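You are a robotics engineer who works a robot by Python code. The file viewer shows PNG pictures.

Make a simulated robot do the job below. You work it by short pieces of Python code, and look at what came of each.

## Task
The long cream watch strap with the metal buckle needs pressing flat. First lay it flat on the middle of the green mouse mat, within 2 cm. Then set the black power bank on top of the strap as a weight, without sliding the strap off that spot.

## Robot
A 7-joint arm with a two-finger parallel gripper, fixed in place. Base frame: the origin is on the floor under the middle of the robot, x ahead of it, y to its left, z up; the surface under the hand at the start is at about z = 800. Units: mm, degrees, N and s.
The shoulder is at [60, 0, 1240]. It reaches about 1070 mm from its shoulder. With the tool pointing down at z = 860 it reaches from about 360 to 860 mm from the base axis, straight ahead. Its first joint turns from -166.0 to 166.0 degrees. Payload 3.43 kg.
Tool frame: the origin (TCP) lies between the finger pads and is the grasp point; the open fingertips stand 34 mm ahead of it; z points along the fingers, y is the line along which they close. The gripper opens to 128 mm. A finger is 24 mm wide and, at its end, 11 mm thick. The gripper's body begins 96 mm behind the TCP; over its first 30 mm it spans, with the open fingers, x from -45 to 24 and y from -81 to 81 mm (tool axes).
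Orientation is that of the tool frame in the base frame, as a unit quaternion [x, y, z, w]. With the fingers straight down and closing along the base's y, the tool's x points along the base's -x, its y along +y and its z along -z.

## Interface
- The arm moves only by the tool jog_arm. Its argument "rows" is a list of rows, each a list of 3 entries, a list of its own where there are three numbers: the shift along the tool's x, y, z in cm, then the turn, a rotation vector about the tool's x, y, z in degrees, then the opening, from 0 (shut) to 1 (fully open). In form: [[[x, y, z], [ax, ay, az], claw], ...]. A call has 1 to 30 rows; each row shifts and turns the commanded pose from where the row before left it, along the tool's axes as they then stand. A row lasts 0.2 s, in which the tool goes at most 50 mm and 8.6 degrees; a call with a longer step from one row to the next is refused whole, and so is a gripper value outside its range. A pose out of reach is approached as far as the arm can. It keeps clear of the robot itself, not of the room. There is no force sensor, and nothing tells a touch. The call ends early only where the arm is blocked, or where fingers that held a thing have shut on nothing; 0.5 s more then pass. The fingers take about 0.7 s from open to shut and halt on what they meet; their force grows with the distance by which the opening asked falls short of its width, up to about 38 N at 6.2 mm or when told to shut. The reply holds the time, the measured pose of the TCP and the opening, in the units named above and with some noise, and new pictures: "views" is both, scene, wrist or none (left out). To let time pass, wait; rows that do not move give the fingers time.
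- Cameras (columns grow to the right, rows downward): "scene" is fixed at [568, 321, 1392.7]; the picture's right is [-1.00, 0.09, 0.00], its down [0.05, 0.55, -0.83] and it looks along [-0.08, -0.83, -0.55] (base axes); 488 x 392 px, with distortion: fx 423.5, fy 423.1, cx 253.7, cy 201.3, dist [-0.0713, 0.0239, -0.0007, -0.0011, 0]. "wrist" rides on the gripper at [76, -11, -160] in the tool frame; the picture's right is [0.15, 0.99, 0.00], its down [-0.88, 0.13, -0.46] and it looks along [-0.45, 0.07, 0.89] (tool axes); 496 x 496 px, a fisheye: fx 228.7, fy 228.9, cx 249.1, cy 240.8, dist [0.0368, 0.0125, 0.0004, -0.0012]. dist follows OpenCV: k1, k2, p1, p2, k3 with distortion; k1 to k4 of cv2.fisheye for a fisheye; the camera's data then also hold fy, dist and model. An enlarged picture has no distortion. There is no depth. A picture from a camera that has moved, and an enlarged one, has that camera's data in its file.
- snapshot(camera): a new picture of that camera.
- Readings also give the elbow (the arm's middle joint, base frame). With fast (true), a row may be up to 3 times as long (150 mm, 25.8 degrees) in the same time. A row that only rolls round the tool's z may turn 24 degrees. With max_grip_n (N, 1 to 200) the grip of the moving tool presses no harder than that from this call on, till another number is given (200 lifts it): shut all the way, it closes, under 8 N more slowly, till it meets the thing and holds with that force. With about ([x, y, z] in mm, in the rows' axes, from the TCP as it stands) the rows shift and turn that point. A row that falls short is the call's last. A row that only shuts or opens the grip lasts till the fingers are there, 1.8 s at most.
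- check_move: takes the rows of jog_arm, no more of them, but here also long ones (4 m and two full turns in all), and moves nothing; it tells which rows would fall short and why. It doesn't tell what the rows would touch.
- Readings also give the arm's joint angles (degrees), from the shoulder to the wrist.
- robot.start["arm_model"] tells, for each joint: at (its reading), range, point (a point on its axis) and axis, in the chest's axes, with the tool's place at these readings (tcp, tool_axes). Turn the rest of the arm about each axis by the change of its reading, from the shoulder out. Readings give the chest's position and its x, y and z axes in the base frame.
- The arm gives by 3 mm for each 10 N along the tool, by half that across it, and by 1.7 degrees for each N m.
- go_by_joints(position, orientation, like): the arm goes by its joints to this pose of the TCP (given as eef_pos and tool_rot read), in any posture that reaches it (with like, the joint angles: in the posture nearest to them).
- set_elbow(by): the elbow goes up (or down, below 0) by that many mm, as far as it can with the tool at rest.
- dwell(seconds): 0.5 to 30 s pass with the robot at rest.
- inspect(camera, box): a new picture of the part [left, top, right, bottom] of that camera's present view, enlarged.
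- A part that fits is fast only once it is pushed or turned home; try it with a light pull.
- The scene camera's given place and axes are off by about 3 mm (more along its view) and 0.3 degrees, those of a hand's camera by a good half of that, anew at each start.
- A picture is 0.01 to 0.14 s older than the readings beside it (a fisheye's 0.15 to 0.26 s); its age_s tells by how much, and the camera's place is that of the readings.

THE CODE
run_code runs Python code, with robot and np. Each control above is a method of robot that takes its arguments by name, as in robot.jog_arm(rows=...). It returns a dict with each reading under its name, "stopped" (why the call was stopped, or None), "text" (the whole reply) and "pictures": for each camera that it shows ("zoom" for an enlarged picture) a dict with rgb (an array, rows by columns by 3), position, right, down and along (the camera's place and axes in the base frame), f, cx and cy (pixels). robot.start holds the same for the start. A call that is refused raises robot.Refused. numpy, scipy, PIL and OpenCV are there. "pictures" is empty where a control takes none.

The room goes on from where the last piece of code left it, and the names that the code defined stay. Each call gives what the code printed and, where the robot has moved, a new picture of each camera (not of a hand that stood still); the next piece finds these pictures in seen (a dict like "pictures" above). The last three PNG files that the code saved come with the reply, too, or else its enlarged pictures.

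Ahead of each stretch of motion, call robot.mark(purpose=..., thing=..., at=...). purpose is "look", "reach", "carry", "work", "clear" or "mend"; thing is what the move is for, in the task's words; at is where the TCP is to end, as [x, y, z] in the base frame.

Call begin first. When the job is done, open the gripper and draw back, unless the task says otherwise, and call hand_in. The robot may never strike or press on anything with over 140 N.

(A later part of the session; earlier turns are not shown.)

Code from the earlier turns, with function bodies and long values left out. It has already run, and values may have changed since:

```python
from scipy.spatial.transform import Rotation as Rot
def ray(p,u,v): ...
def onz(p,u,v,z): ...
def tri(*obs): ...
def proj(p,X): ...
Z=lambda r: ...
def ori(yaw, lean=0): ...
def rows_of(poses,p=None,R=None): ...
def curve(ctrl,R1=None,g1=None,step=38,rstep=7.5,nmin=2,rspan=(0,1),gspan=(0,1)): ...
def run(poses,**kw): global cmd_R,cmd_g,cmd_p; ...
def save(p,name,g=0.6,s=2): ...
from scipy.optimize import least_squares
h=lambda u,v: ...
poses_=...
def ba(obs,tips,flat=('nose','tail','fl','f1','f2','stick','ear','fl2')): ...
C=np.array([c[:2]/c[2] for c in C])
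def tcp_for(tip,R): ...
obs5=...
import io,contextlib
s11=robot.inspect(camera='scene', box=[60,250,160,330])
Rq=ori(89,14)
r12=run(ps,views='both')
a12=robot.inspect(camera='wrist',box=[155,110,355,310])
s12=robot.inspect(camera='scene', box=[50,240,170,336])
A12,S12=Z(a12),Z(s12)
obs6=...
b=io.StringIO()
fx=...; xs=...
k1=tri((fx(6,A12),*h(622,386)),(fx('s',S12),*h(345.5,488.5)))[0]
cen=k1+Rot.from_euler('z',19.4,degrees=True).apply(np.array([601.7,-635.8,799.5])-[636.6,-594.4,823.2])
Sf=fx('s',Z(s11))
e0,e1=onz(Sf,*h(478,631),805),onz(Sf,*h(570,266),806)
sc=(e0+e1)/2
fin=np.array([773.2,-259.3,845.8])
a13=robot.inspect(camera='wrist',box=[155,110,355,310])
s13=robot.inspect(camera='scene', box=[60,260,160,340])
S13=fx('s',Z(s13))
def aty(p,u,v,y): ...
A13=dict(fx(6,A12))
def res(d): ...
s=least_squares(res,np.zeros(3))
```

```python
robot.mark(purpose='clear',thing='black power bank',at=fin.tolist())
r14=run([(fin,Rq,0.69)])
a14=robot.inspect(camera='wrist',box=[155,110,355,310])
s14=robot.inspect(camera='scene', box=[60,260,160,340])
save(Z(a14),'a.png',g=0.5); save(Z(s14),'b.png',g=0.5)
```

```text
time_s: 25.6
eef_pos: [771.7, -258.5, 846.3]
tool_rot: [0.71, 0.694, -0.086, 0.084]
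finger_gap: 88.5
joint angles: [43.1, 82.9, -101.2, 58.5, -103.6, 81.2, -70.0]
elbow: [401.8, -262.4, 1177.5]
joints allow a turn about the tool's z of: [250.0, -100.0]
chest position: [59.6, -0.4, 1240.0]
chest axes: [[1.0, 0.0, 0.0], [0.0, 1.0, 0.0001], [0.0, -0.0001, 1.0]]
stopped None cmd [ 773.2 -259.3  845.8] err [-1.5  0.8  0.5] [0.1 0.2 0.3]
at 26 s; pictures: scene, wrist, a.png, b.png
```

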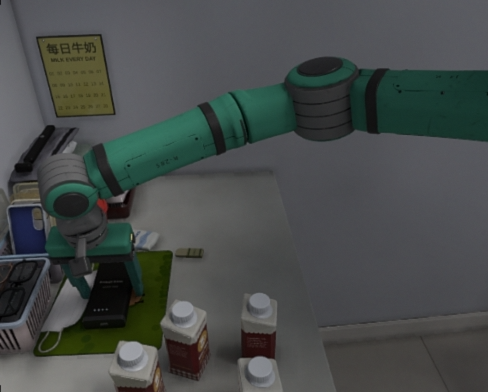

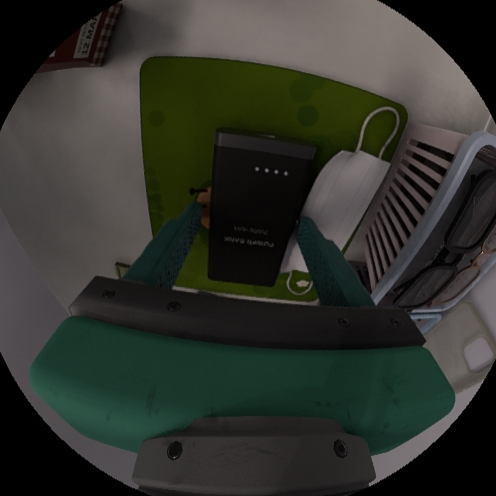

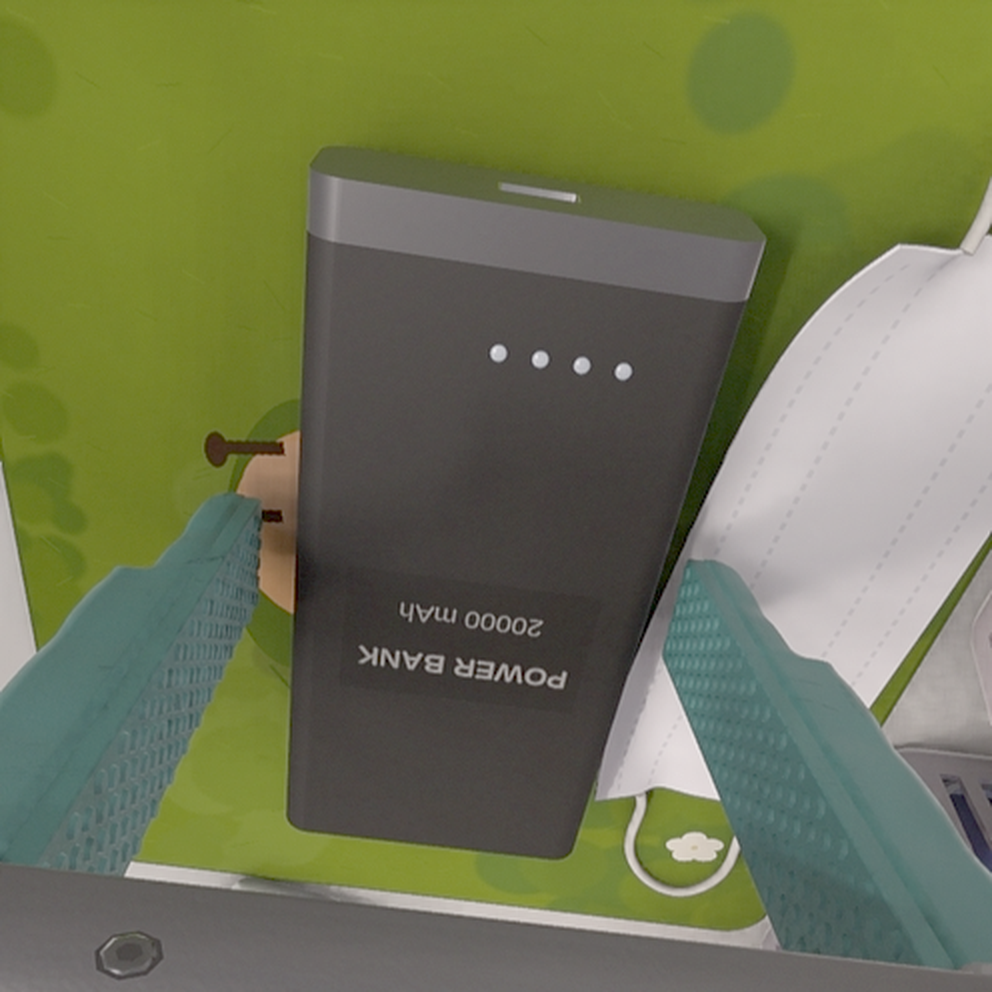

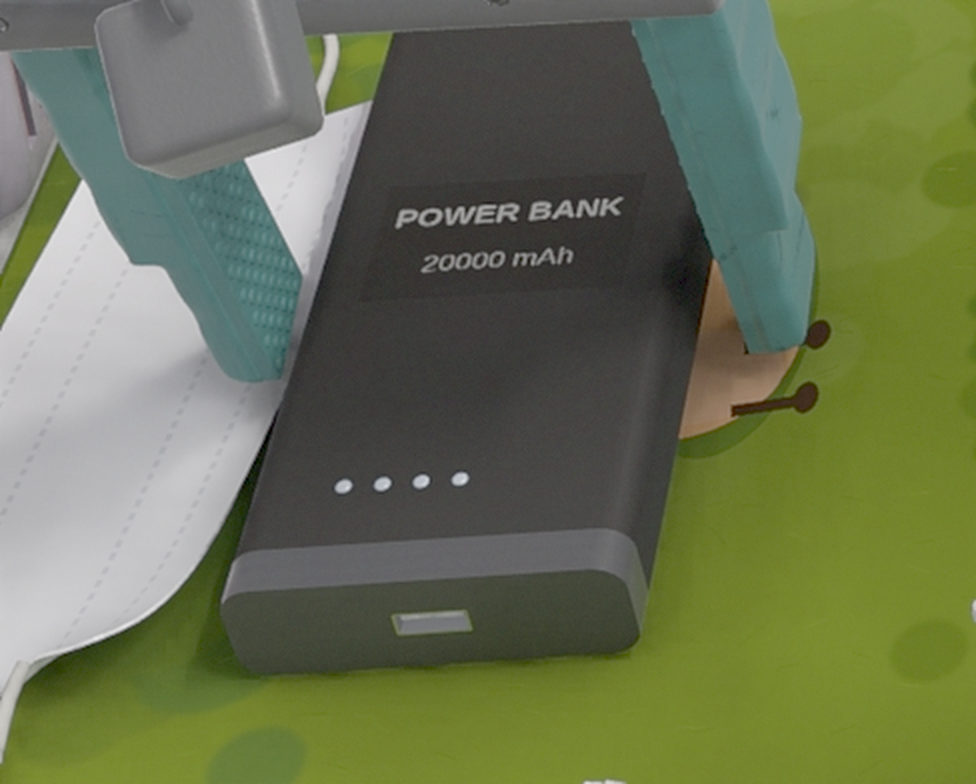

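```python
end=np.array([700,-275,975.])
ps=curve([fin+[0,3,75],end],Rq,1.0,step=36,gspan=(0.3,1))
print(len(ps),robot.check_move(rows=rows_of(ps))['text']); print(np.array([p[0] for p in ps]))
robot.mark(purpose='clear',thing='black power bank',at=end.tolist())
ps=curve([fin+[0,2,60],fin+[-5,0,105],end],Rq,1.0,step=36,gspan=(0.3,1)); print(np.array([p[0] for p in ps]))
r15=run(ps,views='both')
uv=proj(r15['pictures']['wrist'],[[773,-266,815]])[0]
a15=robot.inspect(camera='wrist',box=[int(uv[0]-85),int(uv[1]-85),int(uv[0]+85),int(uv[1]+85)])
s15=robot.inspect(camera='scene', box=[25,235,185,365])
s16=robot.inspect(camera='scene', box=[68,280,150,346])
save(Z(a15),'a.png',g=0.5); save(Z(s15),'b.png',g=0.5); save(Z(s16),'c.png',g=0.5)
```

```text
6 every row is in reach
[[ 772.4 -258.9  861.3]
 [ 765.7 -259.6  891.7]
 [ 752.5 -262.2  919.7]
 [ 734.1 -266.5  944.3]
 [ 712.  -272.   965.6]
 [ 700.  -275.   975. ]]
[[ 773.  -258.9  862.2]
 [ 770.4 -258.8  894.8]
 [ 761.2 -260.7  926. ]
 [ 741.8 -265.3  951.7]
 [ 714.8 -271.6  969. ]
 [ 700.  -275.   975. ]]
time_s: 27.3
eef_pos: [700.1, -274.8, 974.5]
tool_rot: [0.708, 0.696, -0.088, 0.085]
finger_gap: 128.2
joint angles: [56.0, 92.5, -96.1, 81.1, -99.2, 90.6, -63.7]
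elbow: [333.9, -339.2, 1255.3]
joints allow a turn about the tool's z of: [240.0, -100.0]
chest position: [59.5, -0.4, 1240.0]
chest axes: [[1.0, 0.0001, 0.0001], [-0.0001, 1.0, 0.0001], [-0.0001, -0.0001, 1.0]]
stopped None cmd [ 700. -275.  975.] err [ 0.1  0.2 -0.5] [ 0.1 -0.1 -0. ]
at 27 s; pictures: scene, wrist, a.png, b.png, c.png
```

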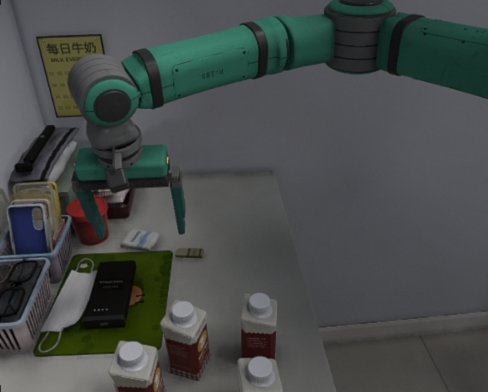

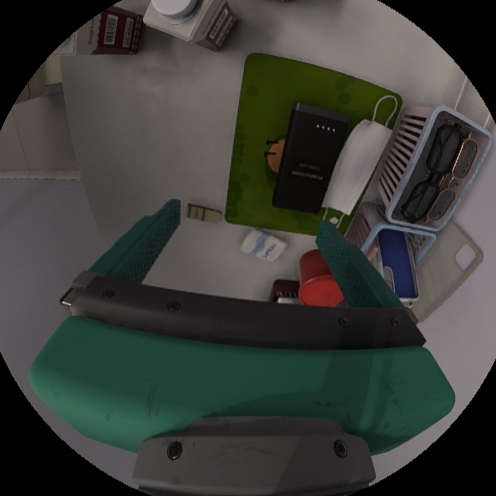

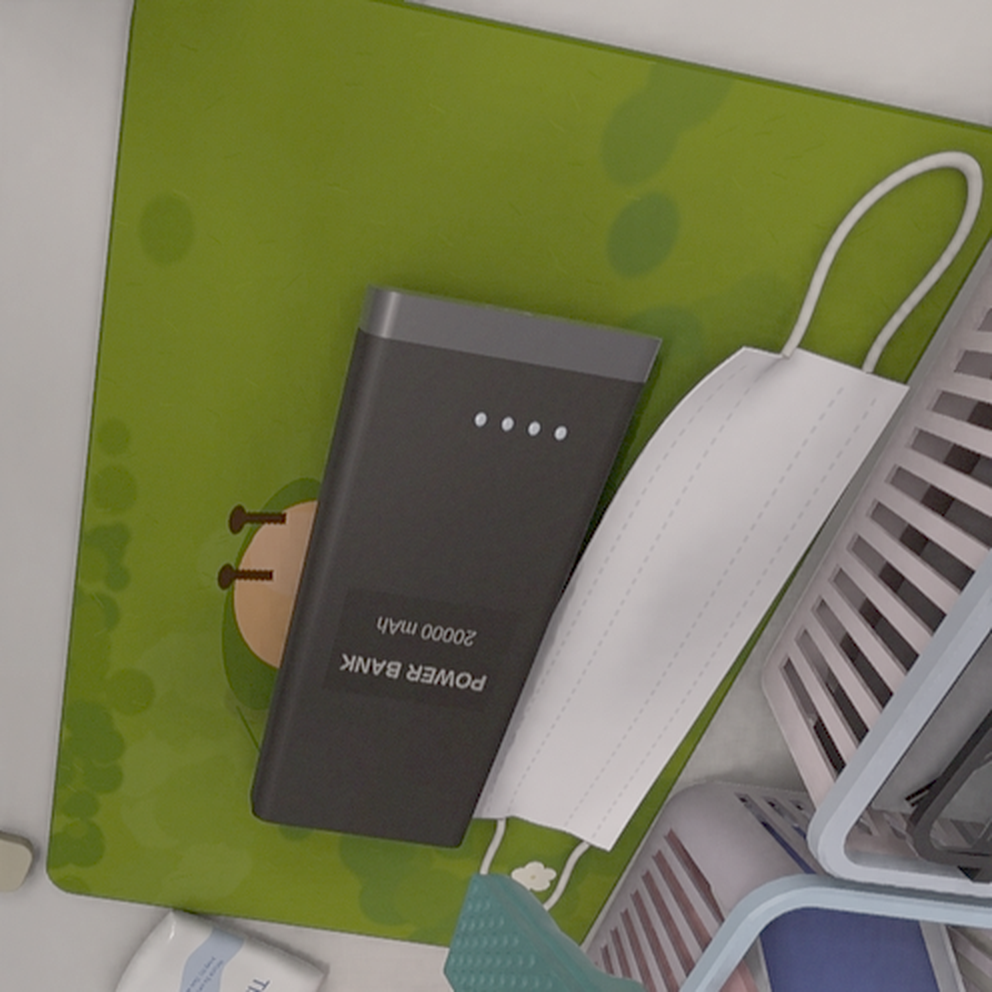

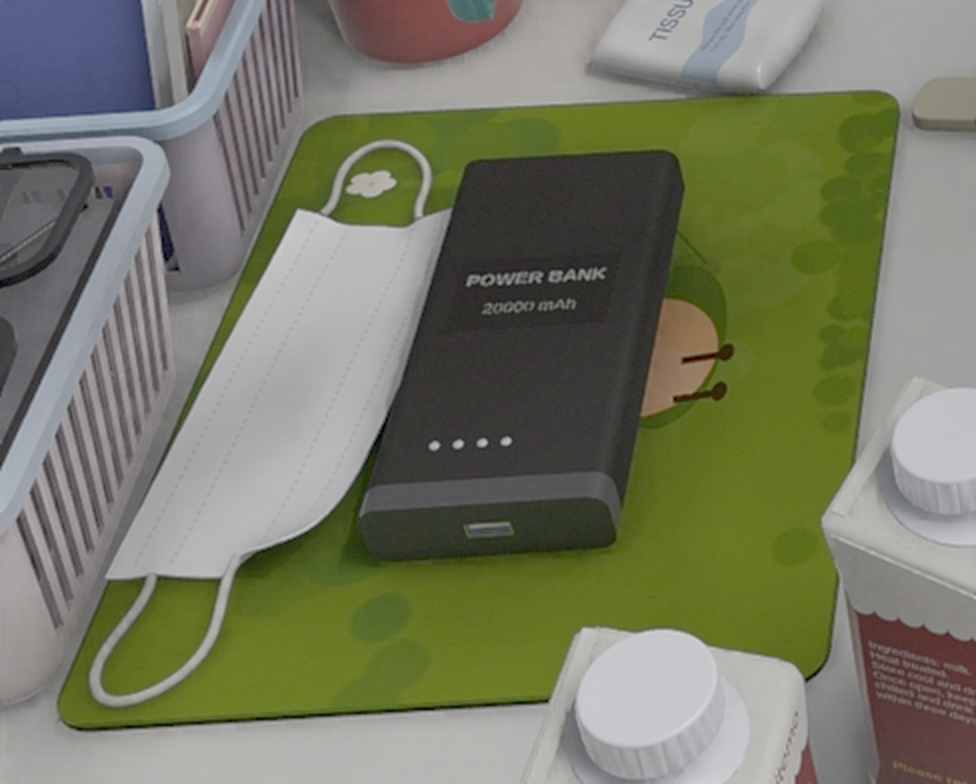

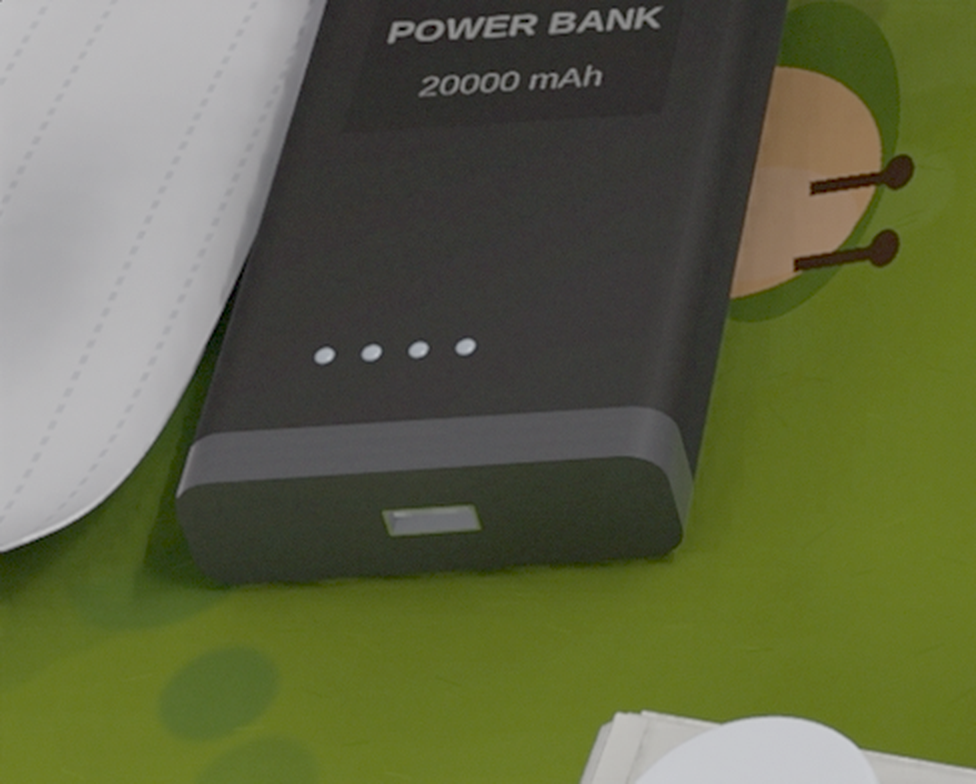

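```python
A15=Z(a15); Sf=fx('s',Z(s15))
R15=Rot.from_quat(r15['tool_rot']); q=dict(A15); q['position']=A15['position']+R15.apply(xs[6:9]); dR=Rot.from_rotvec(R15.apply(np.radians(xs[9:12])))
for a in('right','down','along'): q[a]=dR.apply(np.array(A15[a]))
for n,a,b in [('foot (mat)',(237,519),(718,391)),('led1',(560,433),(434,446)),('led4',(481,419),(506,441)),('P',(485,688),(467,275)),('K',(340,671),(607,267))]:
    print(n,tri((q,*h(*a)),(Sf,*h(*b))))
c=np.array([onz(q,*h(u,v),z) for u,v,z in [(372,288,823),(663,339,823),(460,848,831),(257,818,831)]]); print('bank middle',c.mean(0),'strap middle',sc,'mat middle',C.mean(0),np.linalg.norm(sc[:2]-C.mean(0)))
```

```text
foot (mat) (array([ 716.1, -250.6,  802.5]), [1.1, 1.1])
led1 (array([ 792. , -212. ,  827.5]), [0.7, 0.7])
led4 (array([ 770.8, -211.4,  828.1]), [0.7, 0.7])
P (array([ 794.7, -279.2,  832.9]), [0.7, 0.7])
K (array([ 751.4, -280.7,  831. ]), [0.6, 0.6])
bank middle [ 772.  -262.3  827. ] strap middle [ 773.  -267.8  805.5] mat middle [ 778.4 -269.2] 5.574176541448335
at 27 s; pictures: none, as the robot has not moved
```

Request:
hand_in()

```text
Handed in.
```

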